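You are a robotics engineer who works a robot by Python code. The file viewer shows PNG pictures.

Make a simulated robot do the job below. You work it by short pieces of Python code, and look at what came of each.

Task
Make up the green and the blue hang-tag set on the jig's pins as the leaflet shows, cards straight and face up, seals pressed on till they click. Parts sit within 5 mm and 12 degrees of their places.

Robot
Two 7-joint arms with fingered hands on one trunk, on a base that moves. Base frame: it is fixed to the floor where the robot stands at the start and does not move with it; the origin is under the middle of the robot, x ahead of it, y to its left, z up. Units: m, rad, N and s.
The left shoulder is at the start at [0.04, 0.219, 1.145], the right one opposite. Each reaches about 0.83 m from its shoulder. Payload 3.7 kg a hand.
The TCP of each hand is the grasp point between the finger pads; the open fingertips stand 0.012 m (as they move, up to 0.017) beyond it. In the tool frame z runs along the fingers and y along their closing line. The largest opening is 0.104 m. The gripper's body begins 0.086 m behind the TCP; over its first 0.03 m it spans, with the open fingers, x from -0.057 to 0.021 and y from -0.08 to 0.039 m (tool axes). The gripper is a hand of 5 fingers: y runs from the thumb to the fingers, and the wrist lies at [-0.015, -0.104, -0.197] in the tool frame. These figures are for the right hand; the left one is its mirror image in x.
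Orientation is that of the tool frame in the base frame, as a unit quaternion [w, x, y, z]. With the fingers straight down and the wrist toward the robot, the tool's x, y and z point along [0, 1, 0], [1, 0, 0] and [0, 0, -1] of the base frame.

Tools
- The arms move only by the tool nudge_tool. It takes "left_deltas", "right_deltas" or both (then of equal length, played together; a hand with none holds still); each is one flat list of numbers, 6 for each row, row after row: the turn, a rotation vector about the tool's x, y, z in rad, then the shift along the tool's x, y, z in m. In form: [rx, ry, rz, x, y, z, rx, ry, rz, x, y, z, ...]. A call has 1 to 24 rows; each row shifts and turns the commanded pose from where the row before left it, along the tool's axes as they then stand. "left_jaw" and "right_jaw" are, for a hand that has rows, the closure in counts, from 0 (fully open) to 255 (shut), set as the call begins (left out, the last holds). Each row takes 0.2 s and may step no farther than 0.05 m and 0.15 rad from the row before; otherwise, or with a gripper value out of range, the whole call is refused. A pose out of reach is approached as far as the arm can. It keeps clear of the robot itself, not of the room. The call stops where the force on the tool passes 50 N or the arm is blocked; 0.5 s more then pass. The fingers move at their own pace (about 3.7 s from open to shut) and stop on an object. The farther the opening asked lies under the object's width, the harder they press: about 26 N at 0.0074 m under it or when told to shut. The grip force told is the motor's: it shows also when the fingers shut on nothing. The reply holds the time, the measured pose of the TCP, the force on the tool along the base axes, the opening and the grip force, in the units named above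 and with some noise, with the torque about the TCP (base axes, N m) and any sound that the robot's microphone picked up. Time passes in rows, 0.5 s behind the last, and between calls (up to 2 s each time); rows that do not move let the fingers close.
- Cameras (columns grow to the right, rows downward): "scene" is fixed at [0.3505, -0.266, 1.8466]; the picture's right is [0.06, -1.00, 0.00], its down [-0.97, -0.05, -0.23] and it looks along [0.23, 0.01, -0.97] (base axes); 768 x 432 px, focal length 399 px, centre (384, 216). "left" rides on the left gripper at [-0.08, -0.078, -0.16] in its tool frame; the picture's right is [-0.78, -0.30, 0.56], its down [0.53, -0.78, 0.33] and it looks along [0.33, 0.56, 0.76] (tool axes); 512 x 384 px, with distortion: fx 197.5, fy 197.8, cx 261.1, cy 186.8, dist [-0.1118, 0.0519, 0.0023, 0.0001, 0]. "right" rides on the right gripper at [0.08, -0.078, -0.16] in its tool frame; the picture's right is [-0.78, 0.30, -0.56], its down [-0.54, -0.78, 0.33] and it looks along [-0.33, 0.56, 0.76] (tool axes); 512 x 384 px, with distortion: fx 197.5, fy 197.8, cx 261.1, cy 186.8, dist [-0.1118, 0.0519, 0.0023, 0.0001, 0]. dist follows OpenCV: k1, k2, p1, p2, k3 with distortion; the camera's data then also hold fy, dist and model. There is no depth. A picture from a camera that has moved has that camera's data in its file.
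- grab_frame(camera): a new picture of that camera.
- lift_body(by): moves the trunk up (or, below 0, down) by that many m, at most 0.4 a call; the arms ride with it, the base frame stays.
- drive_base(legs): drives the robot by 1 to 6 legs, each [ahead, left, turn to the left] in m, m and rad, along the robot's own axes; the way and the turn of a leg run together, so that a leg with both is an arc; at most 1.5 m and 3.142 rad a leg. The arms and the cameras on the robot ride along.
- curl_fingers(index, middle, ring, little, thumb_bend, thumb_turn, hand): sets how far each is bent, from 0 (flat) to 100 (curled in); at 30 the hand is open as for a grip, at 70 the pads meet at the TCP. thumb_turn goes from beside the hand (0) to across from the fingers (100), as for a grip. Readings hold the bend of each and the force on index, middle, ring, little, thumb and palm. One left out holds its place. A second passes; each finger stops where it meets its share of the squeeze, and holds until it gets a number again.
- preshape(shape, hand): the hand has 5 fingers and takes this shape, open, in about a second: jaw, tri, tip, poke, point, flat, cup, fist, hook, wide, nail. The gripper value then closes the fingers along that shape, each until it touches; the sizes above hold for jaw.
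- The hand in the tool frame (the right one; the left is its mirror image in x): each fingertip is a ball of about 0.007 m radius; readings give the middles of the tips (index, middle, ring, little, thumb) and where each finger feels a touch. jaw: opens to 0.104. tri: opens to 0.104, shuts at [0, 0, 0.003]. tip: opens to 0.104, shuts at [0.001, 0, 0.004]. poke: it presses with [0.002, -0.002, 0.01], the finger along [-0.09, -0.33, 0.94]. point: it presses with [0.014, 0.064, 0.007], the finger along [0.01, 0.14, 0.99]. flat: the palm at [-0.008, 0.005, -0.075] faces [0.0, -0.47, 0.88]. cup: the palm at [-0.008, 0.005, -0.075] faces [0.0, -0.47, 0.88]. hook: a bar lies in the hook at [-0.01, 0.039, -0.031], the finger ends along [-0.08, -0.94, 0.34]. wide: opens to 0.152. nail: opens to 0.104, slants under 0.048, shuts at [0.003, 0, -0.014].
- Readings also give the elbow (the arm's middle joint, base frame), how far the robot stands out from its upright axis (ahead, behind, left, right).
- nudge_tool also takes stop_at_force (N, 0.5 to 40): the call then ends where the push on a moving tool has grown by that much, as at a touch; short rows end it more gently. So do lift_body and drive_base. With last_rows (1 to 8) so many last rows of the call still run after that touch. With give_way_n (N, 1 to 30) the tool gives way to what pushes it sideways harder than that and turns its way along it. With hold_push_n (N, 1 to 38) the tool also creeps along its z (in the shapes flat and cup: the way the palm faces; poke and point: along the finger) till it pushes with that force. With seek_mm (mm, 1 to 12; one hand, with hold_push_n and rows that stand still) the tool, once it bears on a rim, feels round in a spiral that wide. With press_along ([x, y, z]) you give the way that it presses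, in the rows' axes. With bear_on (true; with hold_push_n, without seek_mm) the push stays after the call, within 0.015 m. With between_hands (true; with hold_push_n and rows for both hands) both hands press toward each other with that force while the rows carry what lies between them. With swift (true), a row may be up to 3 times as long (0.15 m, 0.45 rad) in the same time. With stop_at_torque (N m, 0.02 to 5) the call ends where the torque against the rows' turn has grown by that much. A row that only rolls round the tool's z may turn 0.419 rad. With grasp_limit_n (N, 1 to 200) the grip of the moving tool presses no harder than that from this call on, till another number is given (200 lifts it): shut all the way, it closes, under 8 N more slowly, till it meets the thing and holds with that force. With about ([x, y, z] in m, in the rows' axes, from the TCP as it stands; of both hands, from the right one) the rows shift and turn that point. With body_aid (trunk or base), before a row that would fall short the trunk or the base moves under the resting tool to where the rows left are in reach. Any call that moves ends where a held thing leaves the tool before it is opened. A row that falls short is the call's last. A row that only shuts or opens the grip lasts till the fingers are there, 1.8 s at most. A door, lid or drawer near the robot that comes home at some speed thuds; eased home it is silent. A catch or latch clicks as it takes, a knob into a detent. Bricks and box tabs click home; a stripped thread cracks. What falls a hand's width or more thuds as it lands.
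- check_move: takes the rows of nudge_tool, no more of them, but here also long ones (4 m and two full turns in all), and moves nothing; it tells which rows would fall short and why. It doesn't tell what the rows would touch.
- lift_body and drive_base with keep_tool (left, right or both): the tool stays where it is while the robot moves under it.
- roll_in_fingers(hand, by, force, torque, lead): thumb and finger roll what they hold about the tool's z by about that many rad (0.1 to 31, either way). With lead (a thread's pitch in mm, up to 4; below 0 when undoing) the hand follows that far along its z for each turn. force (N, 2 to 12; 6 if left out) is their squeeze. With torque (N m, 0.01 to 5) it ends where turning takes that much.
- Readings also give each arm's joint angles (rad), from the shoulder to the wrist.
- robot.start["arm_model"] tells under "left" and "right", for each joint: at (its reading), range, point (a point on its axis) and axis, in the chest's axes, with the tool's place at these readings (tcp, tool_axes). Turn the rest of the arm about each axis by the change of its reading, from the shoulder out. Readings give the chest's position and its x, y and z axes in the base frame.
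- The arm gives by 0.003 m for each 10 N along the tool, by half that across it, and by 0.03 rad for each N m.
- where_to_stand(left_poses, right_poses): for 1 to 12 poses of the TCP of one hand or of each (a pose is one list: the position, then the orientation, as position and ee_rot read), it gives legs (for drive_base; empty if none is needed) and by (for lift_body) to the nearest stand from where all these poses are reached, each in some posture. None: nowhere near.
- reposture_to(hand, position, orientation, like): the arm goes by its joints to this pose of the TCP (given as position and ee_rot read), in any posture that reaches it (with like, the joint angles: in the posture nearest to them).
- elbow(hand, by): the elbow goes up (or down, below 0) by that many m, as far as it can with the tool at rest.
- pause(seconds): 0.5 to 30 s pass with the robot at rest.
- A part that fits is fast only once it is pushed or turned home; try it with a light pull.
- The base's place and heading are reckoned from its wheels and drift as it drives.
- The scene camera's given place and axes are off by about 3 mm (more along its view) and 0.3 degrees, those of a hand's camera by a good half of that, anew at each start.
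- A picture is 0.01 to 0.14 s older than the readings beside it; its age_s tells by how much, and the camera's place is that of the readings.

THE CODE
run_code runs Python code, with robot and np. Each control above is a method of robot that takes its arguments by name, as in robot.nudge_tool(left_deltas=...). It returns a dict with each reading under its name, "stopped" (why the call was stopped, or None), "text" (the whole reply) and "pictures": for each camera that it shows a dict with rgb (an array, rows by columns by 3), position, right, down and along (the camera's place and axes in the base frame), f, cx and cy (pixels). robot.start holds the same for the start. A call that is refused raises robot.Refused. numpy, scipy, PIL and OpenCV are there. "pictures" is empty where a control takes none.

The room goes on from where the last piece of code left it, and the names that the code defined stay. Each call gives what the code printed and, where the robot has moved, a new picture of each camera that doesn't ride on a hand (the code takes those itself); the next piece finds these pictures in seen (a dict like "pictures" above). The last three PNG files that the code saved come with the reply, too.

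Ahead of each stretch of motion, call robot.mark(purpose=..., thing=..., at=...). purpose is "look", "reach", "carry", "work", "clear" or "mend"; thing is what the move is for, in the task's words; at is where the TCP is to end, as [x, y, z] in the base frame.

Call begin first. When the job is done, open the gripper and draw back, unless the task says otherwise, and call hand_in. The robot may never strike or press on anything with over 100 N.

Request:
begin()

```text
The code runs in /workdir/runs/start0.
t: 0.0
left_position: [0.5866, 0.0239, 1.0914]
left_ee_rot: [-0.001, 0.707, 0.707, 0.0]
left_ft_force: [0.3, -0.4, 0.7]
left_moment: [-0.03, 0.03, -0.01]
left_width: 0.1039
left_gripper_force: 0.1
left_shape: jaw
left_bend: [30.0, 30.0, 30.0, 30.0, 30.0, 97.0]
left_finger forces: [0.0, 0.1, 0.0, 0.0, 0.1, 0.0]
left_fingertips: [[-0.0067, 0.0579, 0.0033], [0.0105, 0.0589, 0.0044], [0.0281, 0.0605, 0.0003], [0.043, 0.0569, -0.0192], [-0.0001, -0.0591, 0.0022]]
left_joint angles: [1.784, 0.283, -1.41, 1.377, -1.983, 1.522, -2.07]
left_elbow: [0.3407, 0.2884, 1.2166]
right_position: [0.3568, -0.34, 1.1364]
right_ee_rot: [0.0, 0.708, 0.706, 0.001]
right_ft_force: [0.7, -0.1, -0.2]
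right_moment: [0.01, 0.01, 0.02]
right_width: 0.1035
right_gripper_force: 0.2
right_shape: jaw
right_bend: [30.0, 30.0, 30.0, 30.0, 30.0, 97.0]
right_finger forces: [0.0, 0.1, 0.1, 0.0, 0.0, 0.0]
right_fingertips: [[0.0059, 0.0577, 0.0031], [-0.0107, 0.0585, 0.0032], [-0.0278, 0.0588, -0.0002], [-0.043, 0.0567, -0.0194], [0.0001, -0.0589, 0.0021]]
right_joint angles: [0.161, 1.77, 0.482, 2.201, -1.436, 1.457, -2.426]
right_elbow: [0.0486, -0.5276, 1.2192]
trunk travel left (down, up): [-0.382, 0.09]
robot x, y, heading: [0.002, 0.0012, -0.004]
stands out: [0.663, 0.355, 0.356, 0.603]
chest position: [0.0016, -0.002, 1.1445]
chest axes: [[1.0, 0.0, -0.0016], [0.0, 1.0, 0.0016], [0.0016, -0.0016, 1.0]]
at 0 s; pictures: scene
```

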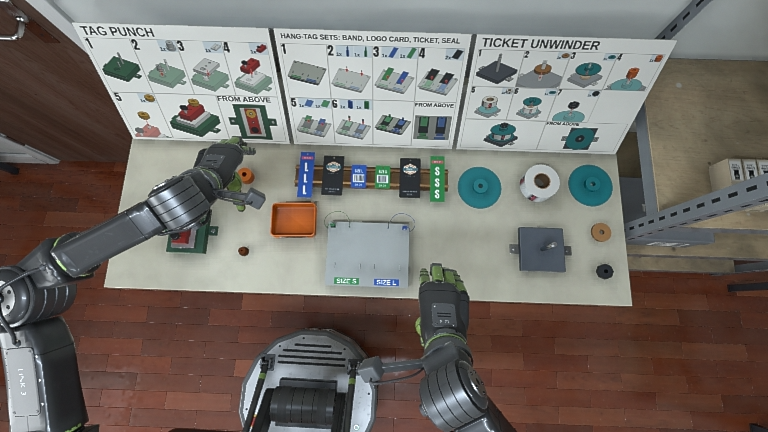

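```python
from PIL import Image
import cv2, json
print(robot.start.keys())
sc=robot.start['pictures']['scene']
print({k:v for k,v in sc.items() if k!='rgb'})
def crop(p,box,s,name,interp=Image.LANCZOS):
    im=Image.fromarray(p['rgb'] if isinstance(p,dict) else p).crop(box)
    im=im.resize((int(im.width*s),int(im.height*s)),interp); im.save(name)
crop(sc,(270,20,480,155),7,'a.png')
crop(sc,(260,140,470,300),7,'b.png')
l=robot.grab_frame(camera='left'); r=robot.grab_frame(camera='right')
print(l.keys()); print(l['text'])
L=l['pictures']['left'];R=r['pictures']['right']
print({k:v for k,v in L.items() if k!='rgb'})
Image.fromarray(np.hstack([L['rgb'],R['rgb']])).resize((2048,768),Image.LANCZOS).save('c.png')
print(robot.start['arm_model'])
```

```text
dict_keys(['stopped', 'text', 't', 'left_position', 'left_ee_rot', 'left_ft_force', 'left_moment', 'left_width', 'left_gripper_force', 'left_shape', 'left_bend', 'left_finger forces', 'left_fingertips', 'left_joint angles', 'left_elbow', 'right_position', 'right_ee_rot', 'right_ft_force', 'right_moment', 'right_width', 'right_gripper_force', 'right_shape', 'right_bend', 'right_finger forces', 'right_fingertips', 'right_joint angles', 'right_elbow', 'trunk travel left (down, up)', 'robot x, y, heading', 'stands out', 'chest position', 'chest axes', 'pictures', 'arm_model'])
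{'position': array([ 0.3505, -0.266 ,  1.8466]), 'right': array([ 0.0553, -0.9985,  0.    ]), 'down': array([-0.9716, -0.0538, -0.2306]), 'along': array([ 0.2302,  0.0128, -0.973 ]), 'f': 399.2, 'cx': 384.0, 'cy': 216.0, 'age_s': 0.121}
dict_keys(['stopped', 'text', 'taken', 'pictures'])
taken
{'position': array([ 0.5088, -0.0551,  1.2514]), 'right': array([-0.2963, -0.7748, -0.5585]), 'down': array([-0.7775,  0.5353, -0.33  ]), 'along': array([ 0.5547,  0.3364, -0.7611]), 'f': 197.5, 'cx': 261.1, 'cy': 186.8, 'fy': 197.8, 'dist': array([-1.118e-01,  5.190e-02,  2.300e-03,  1.000e-04,  0.000e+00]), 'model': 'radial', 'age_s': 0.134}
{'left': {'at': [1.78425, 0.28309, -1.41092, 1.37741, -1.98339, 1.5214, -2.07014], 'range': [[-1.15192, 2.96706], [-0.40143, 2.56563], [-2.56563, 2.56563], [0.03491, 2.51327], [-2.86234, 2.86234], [-2.00713, 2.00713], [-3.00197, 3.00197]], 'point': [[0.0382, 0.1525, 0.0004], [0.0382, 0.221, 0.0003], [0.1274, 0.2476, 0.0198], [0.3404, 0.2907, 0.0695], [0.3965, 0.2178, 0.0962], [0.4784, 0.0433, 0.1462], [0.5116, 0.0432, 0.1024]], 'axis': [[0.0, -1.0, 0.0016], [-0.2135, 0.0016, 0.9769], [-0.9381, -0.2796, -0.2045], [0.2542, -0.1544, -0.9548], [-0.4113, 0.8762, -0.2512], [0.7, 0.4801, 0.5287], [-0.6035, 0.0017, 0.7974]], 'slides': [False, False, False, False, False, False, False], 'tcp': [0.5832, 0.0279, -0.0508], 'tool_axes': [[-0.0002, 1.0, -0.0023], [1.0, 0.0002, 0.0021], [0.0021, -0.0023, -1.0]]}, 'right': {'at': [0.1597, 1.76994, 0.48119, 2.20051, -1.4371, 1.45735, -2.42566], 'range': [[-1.15192, 2.96706], [-0.40143, 2.56563], [-2.56563, 2.56563], [0.03491, 2.51327], [-2.86234, 2.86234], [-2.00713, 2.00713], [-3.00197, 3.00197]], 'point': [[0.0382, -0.1488, 0.0009], [0.0382, -0.2173, 0.001], [0.0351, -0.3105, 0.0197], [0.0441, -0.5263, 0.0752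], [0.1155, -0.48, 0.1192], [0.2483, -0.3502, 0.1911], [0.2815, -0.3503, 0.1472]], 'axis': [[0.0, -1.0, 0.0016], [-0.987, -0.0003, -0.1607], [-0.0318, -0.9799, 0.1968], [-0.5965, 0.1766, 0.783], [0.6669, 0.6519, 0.361], [-0.5221, 0.7544, -0.3977], [0.6037, -0.0025, -0.7972]], 'slides': [False, False, False, False, False, False, False], 'tcp': [0.3532, -0.3357, -0.006], 'tool_axes': [[0.0015, 1.0, -0.002], [1.0, -0.0015, 0.0024], [0.0024, -0.002, -1.0]]}}
at 0 s; pictures: a.png, b.png
```

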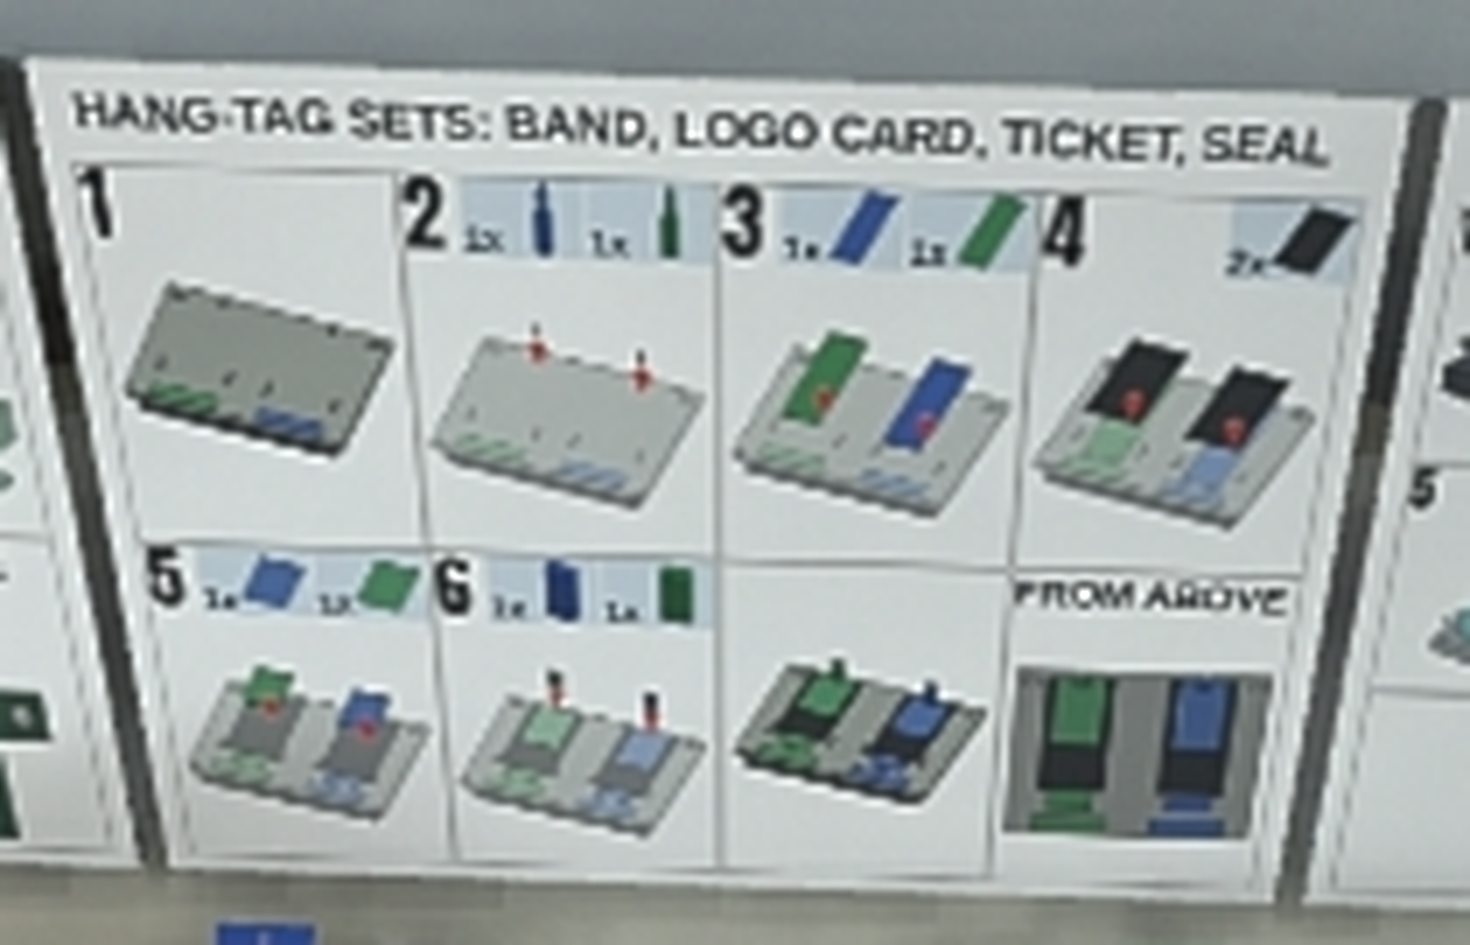

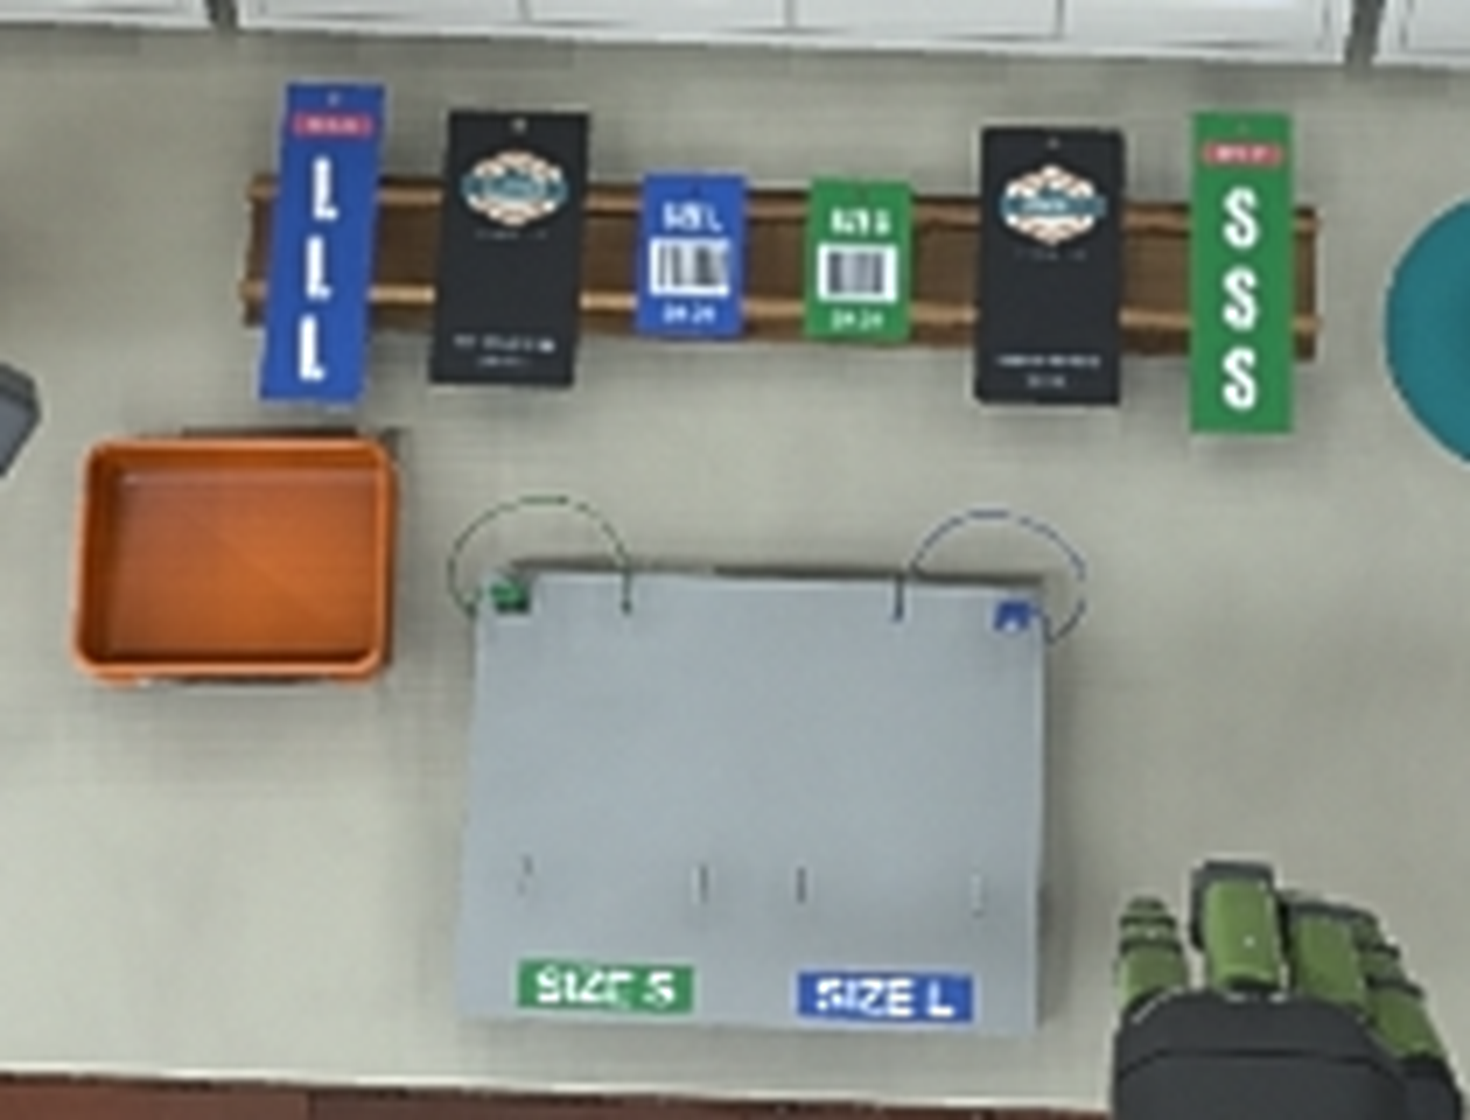

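View /workdir/runs/start0/c.png

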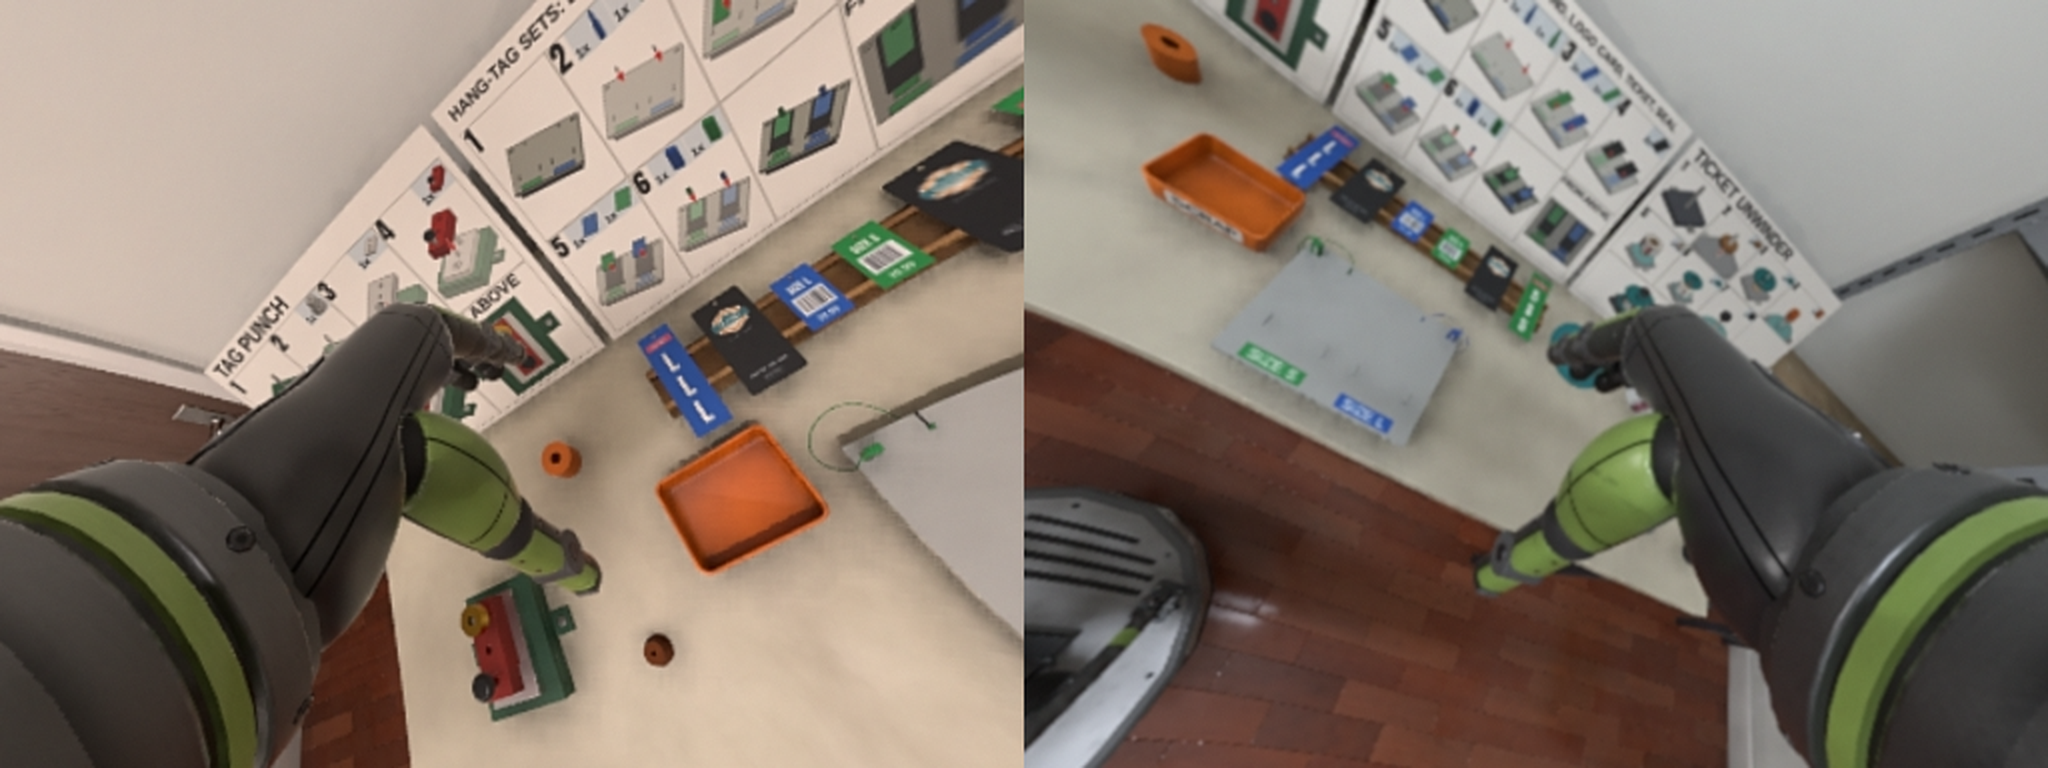

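```python
from scipy.spatial.transform import Rotation as Rot
from scipy.optimize import least_squares
def grab(cam,n=6):
    ps=[robot.grab_frame(camera=cam)['pictures'][cam] for _ in range(n)]
    p=dict(ps[-1]); a=np.mean([q['rgb'].astype(float) for q in ps],0)
    p['rgbf']=a; p['rgb']=np.clip(a+.5,0,255).astype(np.uint8)
    p['sd']=float(np.std([q['rgb'].astype(float) for q in ps],0).mean())
    for k in('position','right','down','along'): p[k]=np.mean([q[k] for q in ps],0)
    return p
S0=grab('scene',12);L0=grab('left',12);R0=grab('right',12)
print(S0['sd'],L0['sd'],R0['sd'])
crop(L0,(210,0,512,180),5,'a.png')
crop(L0,(380,170,512,270),10,'b.png')
crop(R0,(80,100,260,240),8,'c.png')
```

```text
0.7324611319759534 6.1340319759298465 4.348306732776706
at 0 s; pictures: a.png, b.png, c.png
```

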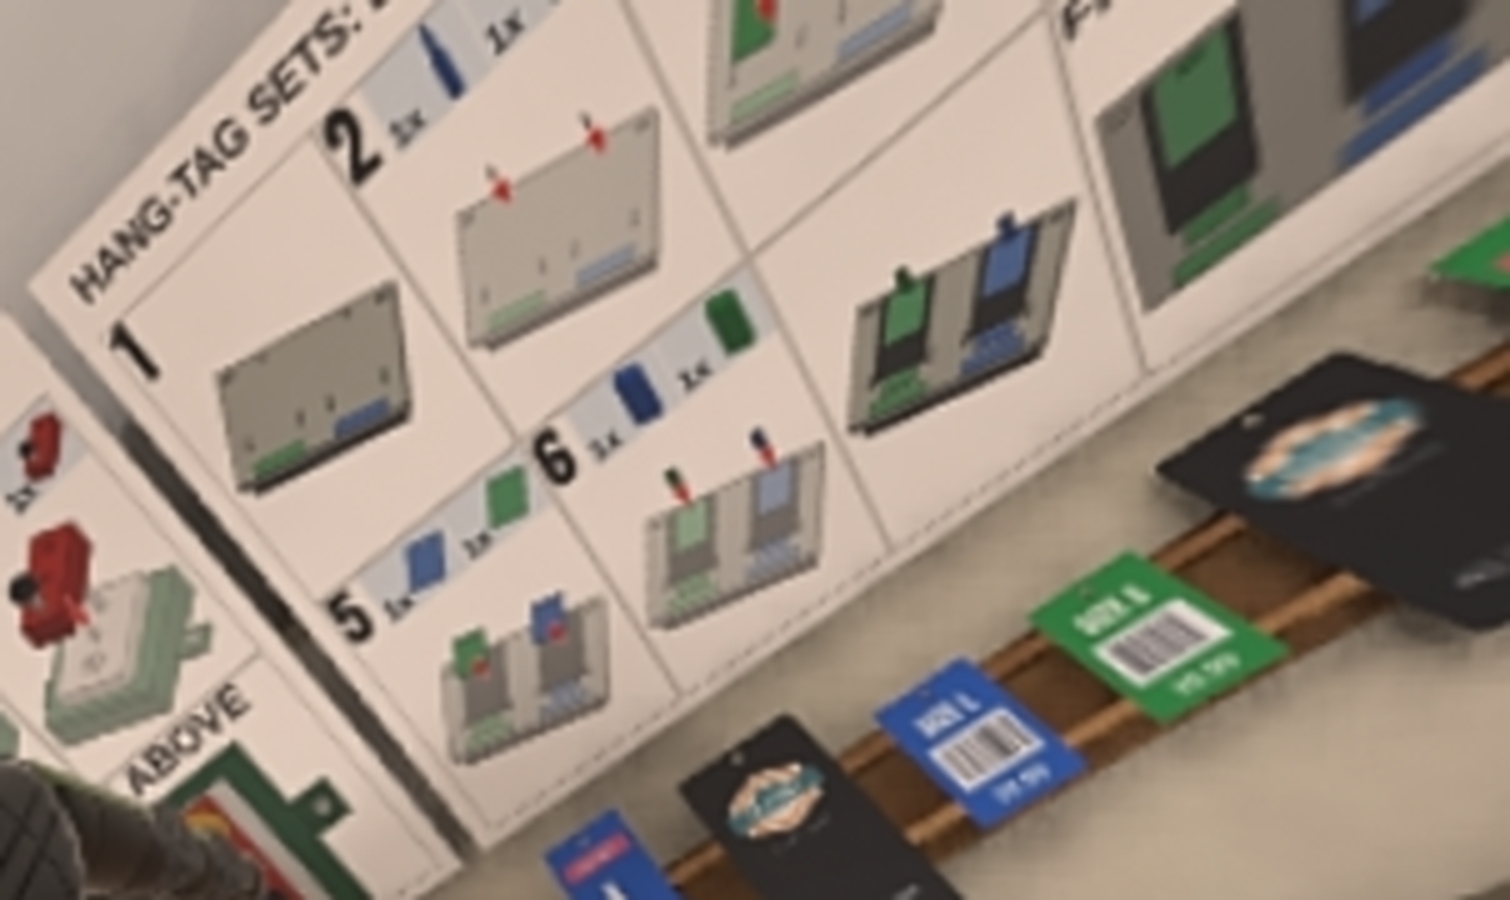

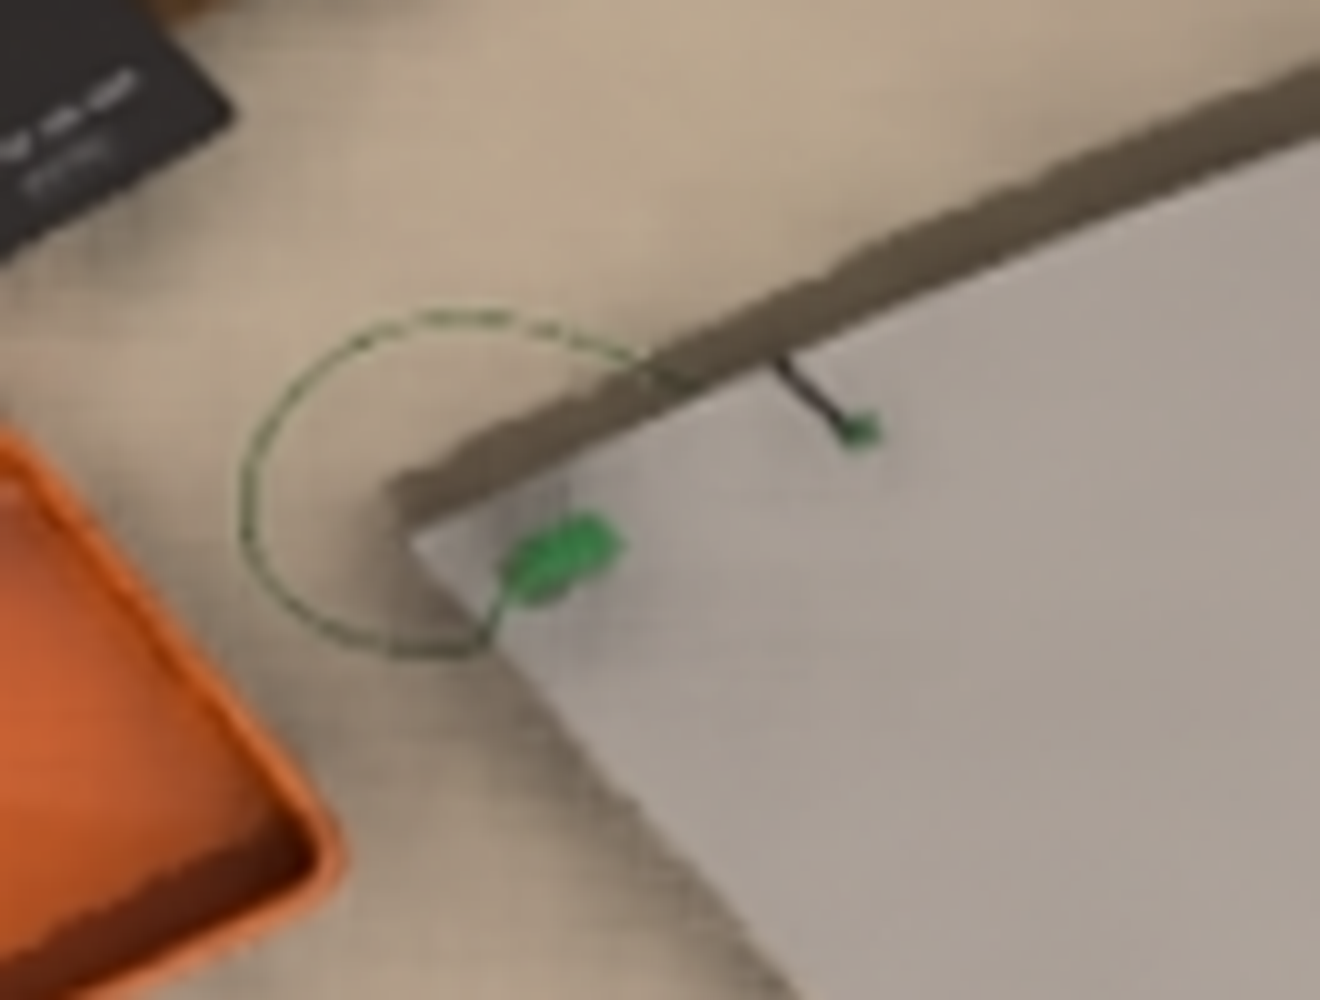

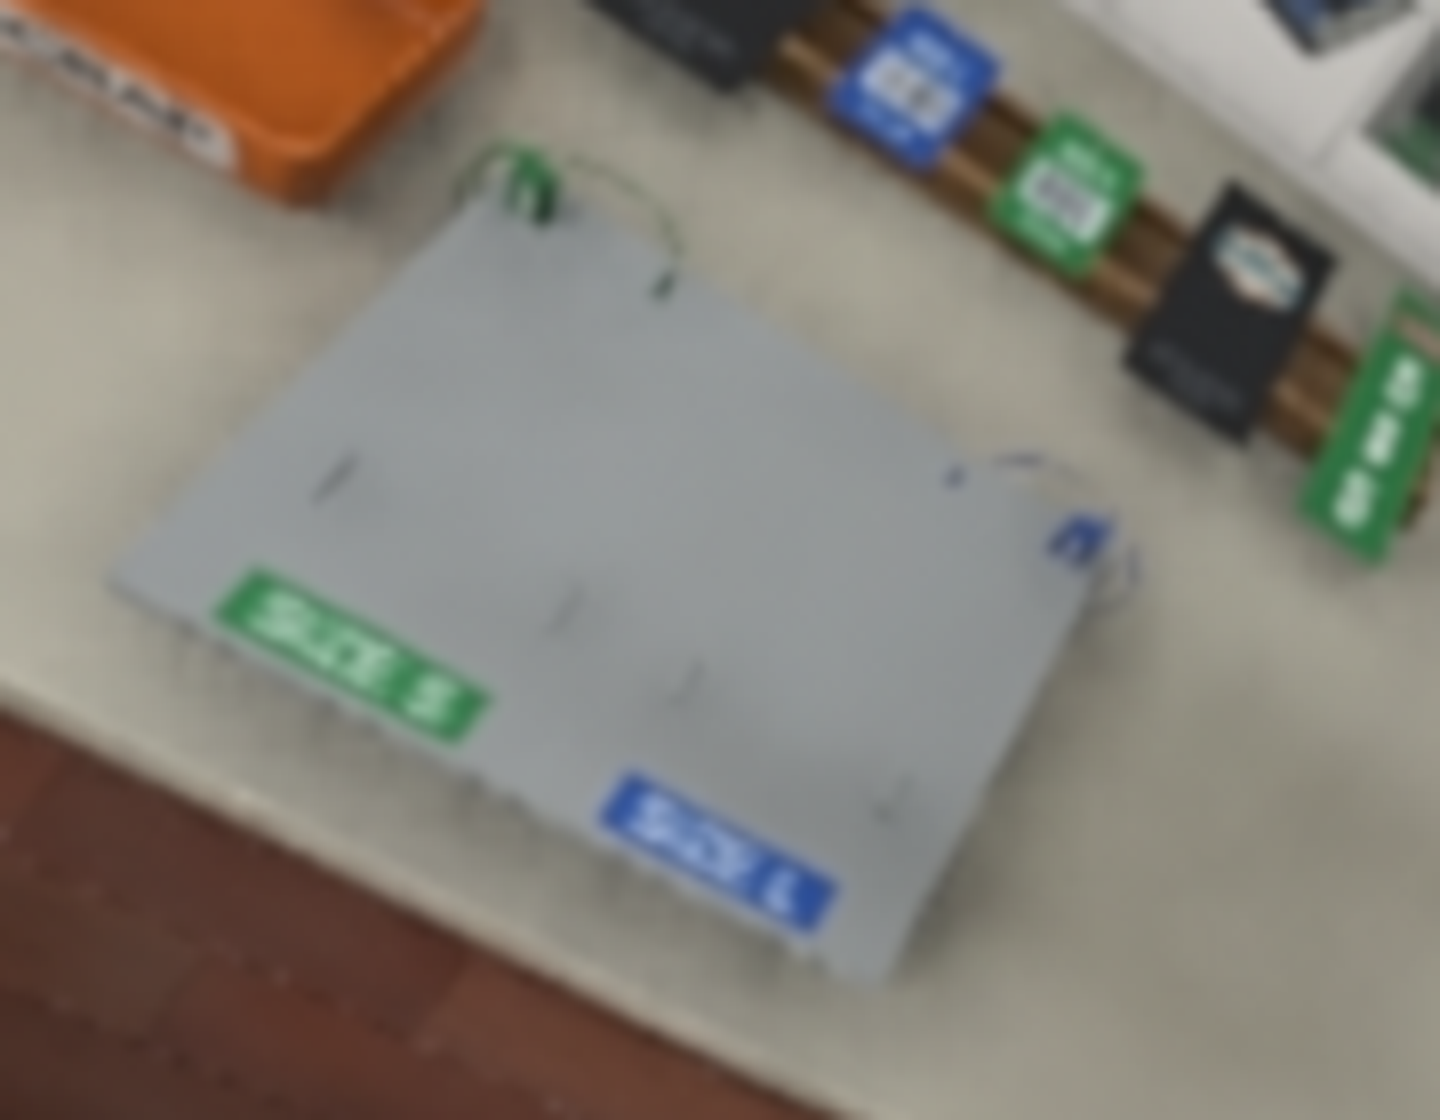

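```python
def camR(p):
    M=np.array([p['right'],p['down'],p['along']]).T
    u,_,vt=np.linalg.svd(M); return u@vt
def KD(p):
    K=np.array([[p['f'],0,p['cx']],[0,p.get('fy',p['f']),p['cy']],[0,0,1.]])
    return K,np.array(p.get('dist',np.zeros(5)),float)
def proj(p,X):
    X=np.atleast_2d(np.array(X,float)); c=(X-p['position'])@camR(p)
    K,D=KD(p); x=c[:,0]/c[:,2];y=c[:,1]/c[:,2]; r2=x*x+y*y
    k=1+D[0]*r2+D[1]*r2*r2+D[4]*r2**3
    xd=x*k+2*D[2]*x*y+D[3]*(r2+2*x*x); yd=y*k+D[2]*(r2+2*y*y)+2*D[3]*x*y
    return np.stack([K[0,0]*xd+K[0,2],K[1,1]*yd+K[1,2]],1)
def ray(p,uv):
    K,D=KD(p); uv=np.array(uv,float).reshape(-1,1,2)
    n=cv2.undistortPointsIter(uv,K,D,None,None,(cv2.TERM_CRITERIA_COUNT|cv2.TERM_CRITERIA_EPS,100,1e-10)).reshape(-1,2)
    d=np.c_[n,np.ones(len(n))]@camR(p).T
    return d/np.linalg.norm(d,axis=1,keepdims=True)
def onz(p,uv,z):
    d=ray(p,uv); t=(z-p['position'][2])/d[:,2]; return p['position']+d*t[:,None]
def tri(obs):
    A=np.zeros((3,3));b=np.zeros(3)
    for p,uv in obs:
        d=ray(p,uv)[0]; M=np.eye(3)-np.outer(d,d); A+=M;b+=M@p['position']
    X=np.linalg.solve(A,b)
    s=least_squares(lambda X:np.concatenate([proj(p,X)[0]-uv for p,uv in obs]),X,x_scale=1e-3)
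    return s.x,s.fun
def zoom(p,box,s,name,pts=None,step=10,gain=1.0,gamma=1.0):
    # pixel coords: continuous, pixel i covers [i,i+1)
    a=p['rgbf'] if 'rgbf' in p else p['rgb'].astype(float)
    a=np.clip(255*(a*gain/255)**gamma,0,255).astype(np.uint8)
    im=np.array(Image.fromarray(a).crop(box).resize((int((box[2]-box[0])*s),int((box[3]-box[1])*s)),Image.BICUBIC))
    for u in range(-(-box[0]//step)*step,box[2],step):
        x=int((u-box[0])*s); cv2.line(im,(x,0),(x,8),(255,255,0),1); cv2.putText(im,str(u),(x+2,20),0,0.4,(255,255,0),1)
    for v in range(-(-box[1]//step)*step,box[3],step):
        y=int((v-box[1])*s); cv2.line(im,(0,y),(8,y),(255,255,0),1); cv2.putText(im,str(v),(10,y+4),0,0.4,(255,255,0),1)
    if pts is not None:
        for q in np.array(pts).reshape(-1,2):
            cv2.drawMarker(im,(int(round((q[0]-box[0])*s)),int(round((q[1]-box[1])*s))),(255,0,255),cv2.MARKER_CROSS,9,1)
    if name: Image.fromarray(im).save(name)
    return im
np.set_printoptions(precision=4,suppress=True,linewidth=160)
def sb(x,y): return (260+x/7,140+y/7)
def la(x,y): return (210+x/5,y/5)
def lb(x,y): return (380+x/10,170+y/10)
def rc(x,y): return (80+x/8,100+y/8)
for n,o in dict(
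 jigFL=[(S0,sb(474,570)),(L0,lb(408,540))],
 jigNL=[(S0,sb(456,1015)),(R0,rc(108,578))],
 jigNR=[(S0,sb(1037,1031)),(R0,rc(884,988))],
 pinG=[(S0,sb(626,608)),(L0,lb(858,432)),(R0,rc(661,290))],
 pinB=[(S0,sb(898,615)),(R0,rc(954,477))],
 btFL=[(S0,sb(642,174)),(L0,la(873,716)),(R0,rc(915,0))],
 btFR=[(S0,sb(747,176)),(L0,la(962,655)),(R0,rc(1003,65))],
 btNR=[(S0,sb(744,339)),(L0,la(1088,765)),(R0,rc(922,172))],
 btNL=[(S0,sb(635,337)),(L0,la(983,828)),(R0,rc(826,106))],
 gtFL=[(S0,sb(807,179)),(L0,la(1028,617)),(R0,rc(1067,110))],
 gtFR=[(S0,sb(912,181)),(L0,la(1130,548)),(R0,rc(1147,170))],
 gtNR=[(S0,sb(911,342)),(L0,la(1293,651)),(R0,rc(1078,280))],
 gtNL=[(S0,sb(803,340)),(L0,la(1166,724)),(R0,rc(988,216))],
 ).items():
    print(n,*tri(o))
```

```text
jigFL [ 0.5505 -0.116   0.8948] [-0.5298  1.557  -0.1743 -0.9265]
jigNL [ 0.4019 -0.1166  0.8569] [-0.9303  0.5911  0.6899 -0.0106]
jigNR [ 0.4088 -0.3251  0.8472] [ 1.0869  0.4385 -0.7098 -0.8058]
pinG [ 0.5412 -0.1706  0.8808] [ 0.2357  2.2358 -0.3685 -0.646   0.2581 -0.5973]
pinB [ 0.5534 -0.2664  0.8621] [ 0.3517  0.0298 -0.2753 -0.199 ]
btFL [ 0.7121 -0.1636  0.8611] [ 0.8151  1.5787 -0.9814 -0.4823  0.1157 -0.2721]
btFR [ 0.7133 -0.2016  0.8612] [ 0.3803  1.5901 -0.8759 -0.3199  0.6872 -0.2011]
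btNR [ 0.651  -0.2035  0.8594] [ 0.0005  1.365  -0.534  -0.35    0.6117 -0.1237]
btNL [ 0.6502 -0.1651  0.8589] [ 0.7215  1.1883 -0.5615 -0.2629  0.0464 -0.4308]
gtFL [ 0.712  -0.2262  0.8626] [ 1.1579  1.9321 -0.9947 -0.6459 -0.176  -0.555 ]
gtFR [ 0.713  -0.2637  0.8634] [ 0.5463  1.9365 -0.8647 -0.3984  0.7375 -0.4168]
gtNR [ 0.6509 -0.2656  0.8616] [ 0.1816  1.9972 -0.6181 -0.6002  0.585  -0.2861]
gtNL [ 0.6495 -0.2275  0.8624] [ 0.7755  1.9148 -0.6863 -0.6182 -0.0011 -0.5475]
at 0 s; pictures: none, as the robot has not moved
```

```python
def ortho(p,z,xr,yr,res=0.0005,gain=1.0,gamma=1.0,grid=0.02,pts=None,raw=False):
    xs=np.arange(xr[1],xr[0],-res)-res/2; ys=np.arange(yr[1],yr[0],-res)-res/2
    Y,X=np.meshgrid(ys,xs); Z=np.full_like(X,z) if np.isscalar(z) else z(X,Y)
    P=np.stack([X,Y,Z],-1).reshape(-1,3)
    uv=proj(p,P)-0.5
    uv[((P-p['position'])@camR(p))[:,2]<0.01]=-100
    uv=uv.reshape(X.shape+(2,)).astype(np.float32)
    a=(p['rgbf'] if 'rgbf' in p else p['rgb']).astype(np.float32)
    im=cv2.remap(a,uv[...,0],uv[...,1],cv2.INTER_CUBIC)
    if raw: return im
    im=np.clip(255*(np.clip(im,0,255)*gain/255)**gamma,0,255).astype(np.uint8)
    if grid:
        for x in np.arange(np.ceil(xr[0]/grid)*grid,xr[1],grid):
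            r=int((xr[1]-x)/res); cv2.line(im,(0,r),(8,r),(255,255,0),1); cv2.putText(im,'%.3f'%x,(10,r+4),0,0.35,(255,255,0),1)
        for y in np.arange(np.ceil(yr[0]/grid)*grid,yr[1],grid):
            c=int((yr[1]-y)/res); cv2.line(im,(c,0),(c,8),(255,255,0),1); cv2.putText(im,'%.3f'%y,(c-15,20),0,0.35,(255,255,0),1)
    if pts is not None:
        for q in pts:
            cv2.drawMarker(im,(int((yr[1]-q[1])/res),int((xr[1]-q[0])/res)),(255,0,255),cv2.MARKER_CROSS,9,1)
    return im
def save(im,n): Image.fromarray(im).save(n)
for p,n in((S0,'a'),(L0,'b'),(R0,'c')):
    save(ortho(p,0.861,(0.37,0.76),(-0.44,0.04),0.00035,grid=0.04),n+'.png')
```

```text
at 0 s; pictures: a.png, b.png, c.png
```

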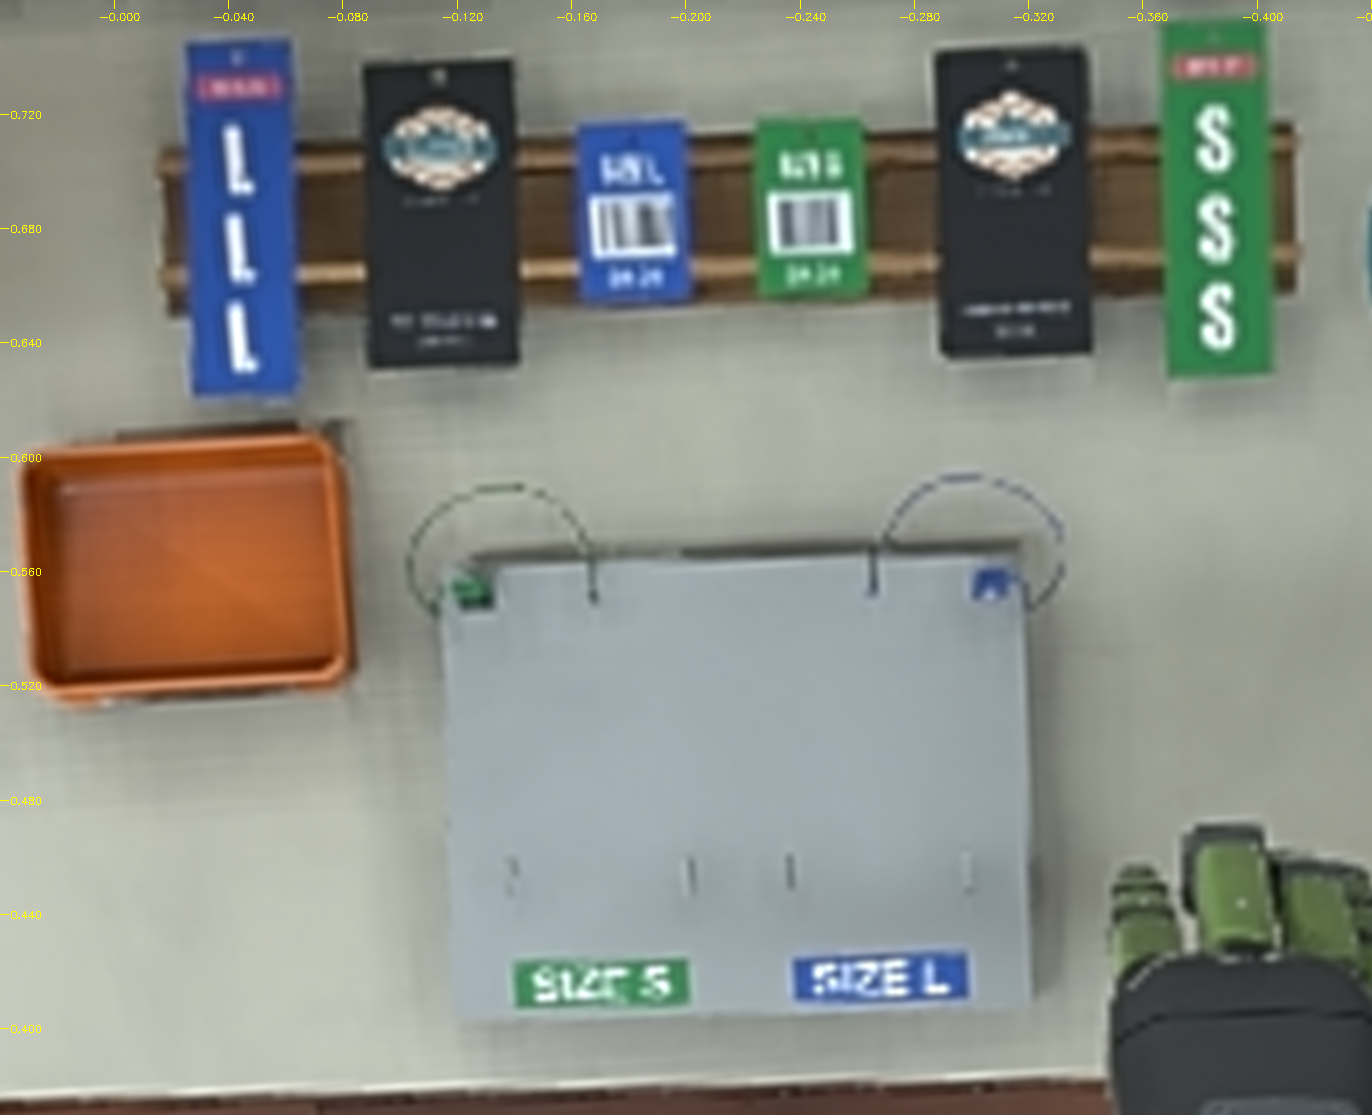

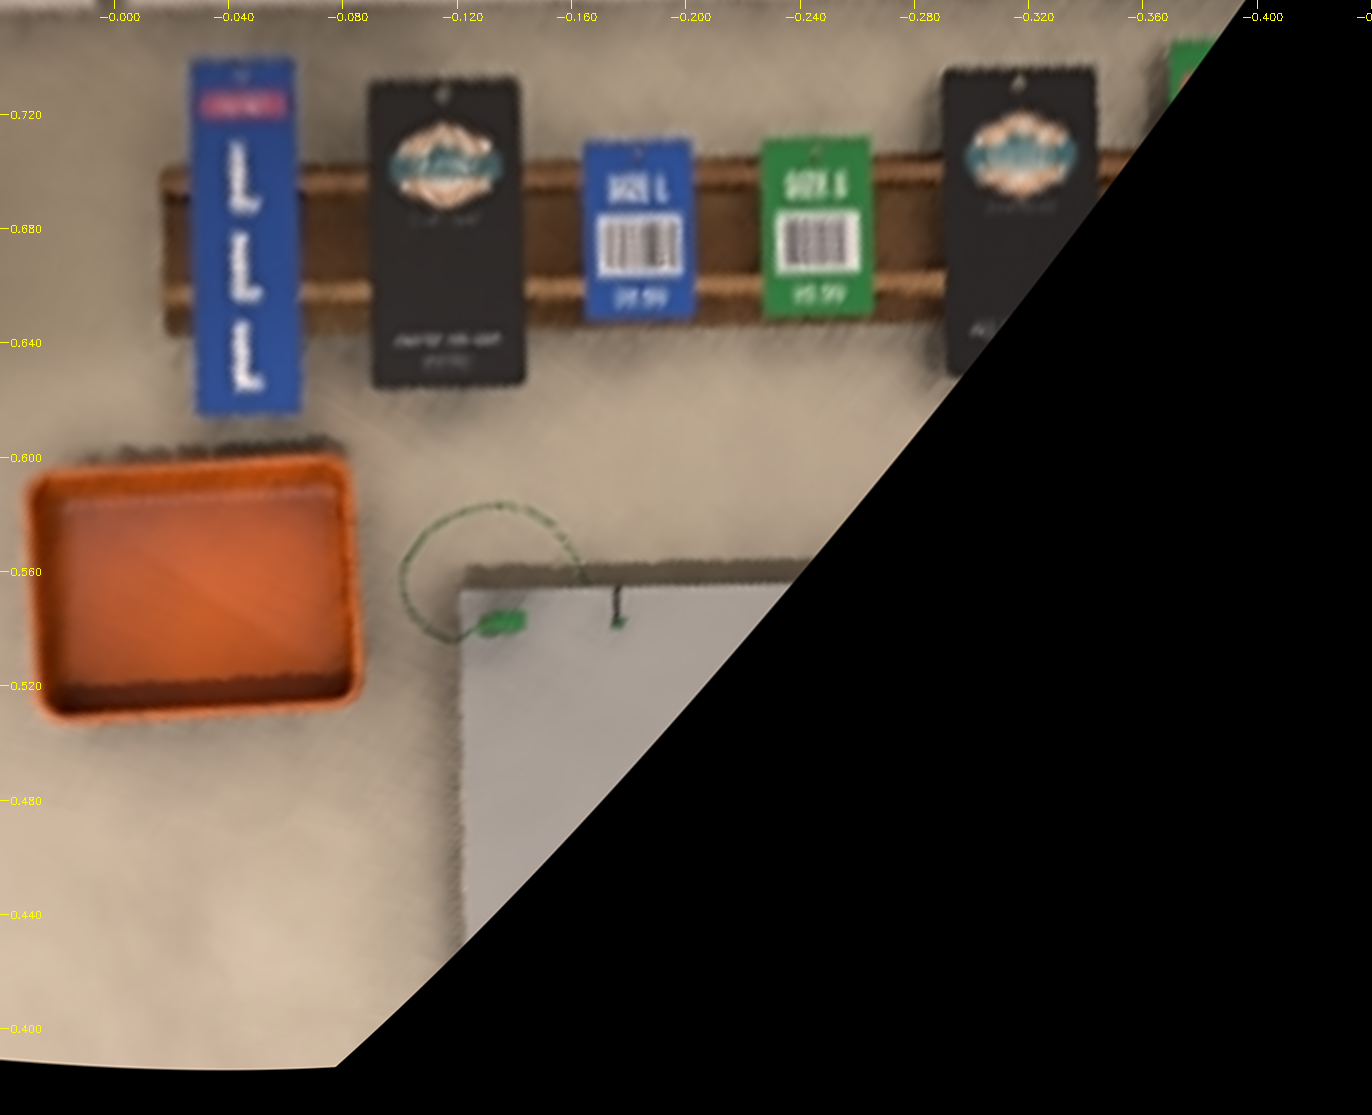

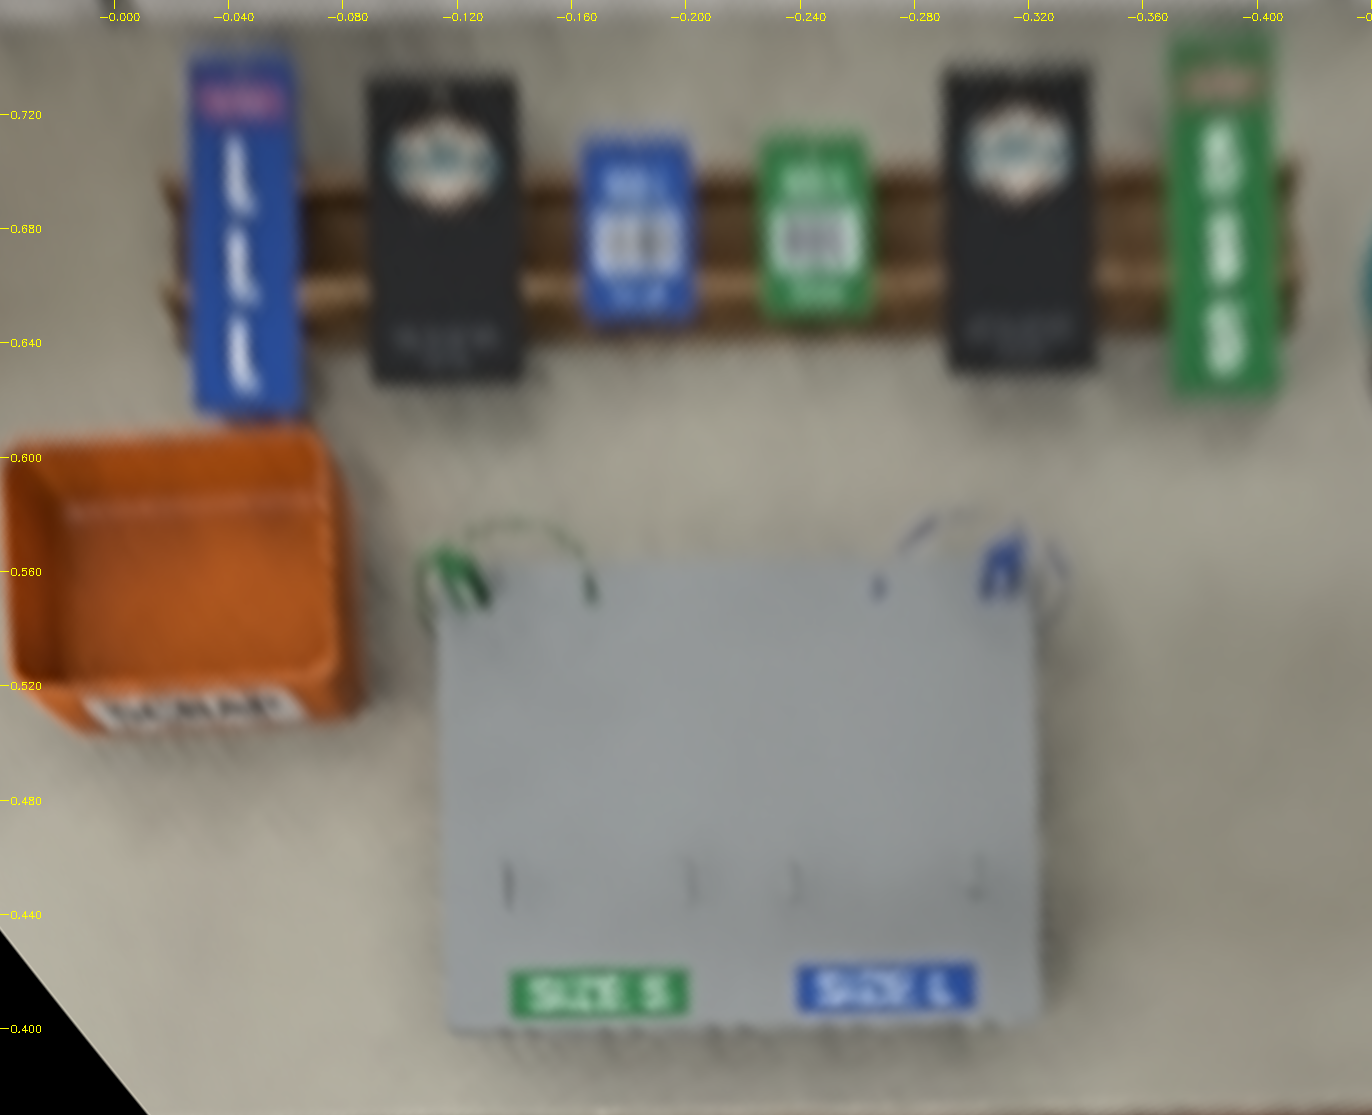

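```python
def q2R(q): return Rot.from_quat([q[1],q[2],q[3],q[0]]).as_matrix()
def R2q(R):
    q=Rot.from_matrix(R).as_quat(); return [float(q[3]),float(q[0]),float(q[1]),float(q[2])]
Rd=np.array([[0,1,0],[1,0,0],[0,0,-1.]]).T
def Rz(a): return Rot.from_euler('z',a,degrees=True).as_matrix()
def Ry(a): return Rot.from_euler('y',a,degrees=True).as_matrix()
def Rx(a): return Rot.from_euler('x',a,degrees=True).as_matrix()
AM=robot.start['arm_model']
def fk(h,q,chest=np.array([0.0016,-0.002,1.1445]),cR=np.eye(3),allp=False):
    m=AM[h]; R=np.eye(3); t=np.zeros(3); pts=[]
    for i in range(7):
        a=np.array(m['axis'][i]);a=a/np.linalg.norm(a);p=np.array(m['point'][i])
        pts.append(cR@(R@p+t)+chest)
        Ri=Rot.from_rotvec(a*(q[i]-m['at'][i])).as_matrix()
        t=R@(p-Ri@p)+t; R=R@Ri
    P=cR@(R@np.array(m['tcp'])+t)+chest; O=cR@R@np.array(m['tool_axes']).T
    return (P,O,pts) if allp else (P,O)
pts=[(0.71,-0.045,0.865),(0.715,-0.388,0.865),(0.5,-0.17,0.885),(0.5,-0.27,0.885),(0.543,-0.13,0.89),(0.545,-0.31,0.89)]
for h in('right','left'):
  for yaw in(0,90,-90):
    poses=[list(p)+R2q(Rz(yaw)@Rd) for p in pts]
    r=robot.where_to_stand(**{h+'_poses':poses}); print(h,yaw,r['text'])
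zoom(S0,(200,250,520,432),4,'a.png',step=20,gamma=0.7)
zoom(R0,(0,0,512,384),3,'b.png',step=20,gamma=0.7)
zoom(L0,(0,0,512,384),3,'c.png',step=20,gamma=0.7)
```

```text
right 0 legs: [[0.075, 0.0, 0.0], [0.0, 0.0, 0.262]]
by: 0.0
right 90 legs: [[0.225, -0.075, 0.0]]
by: 0.0
right -90 legs: [[0.225, 0.075, 0.0]]
by: 0.0
left 0 legs: [[0.15, -0.3, 0.0]]
by: 0.0
left 90 legs: [[0.225, -0.525, 0.0]]
by: 0.0
left -90 legs: [[0.225, -0.3, 0.0]]
by: 0.0
at 0 s; pictures: scene, a.png, b.png, c.png
```

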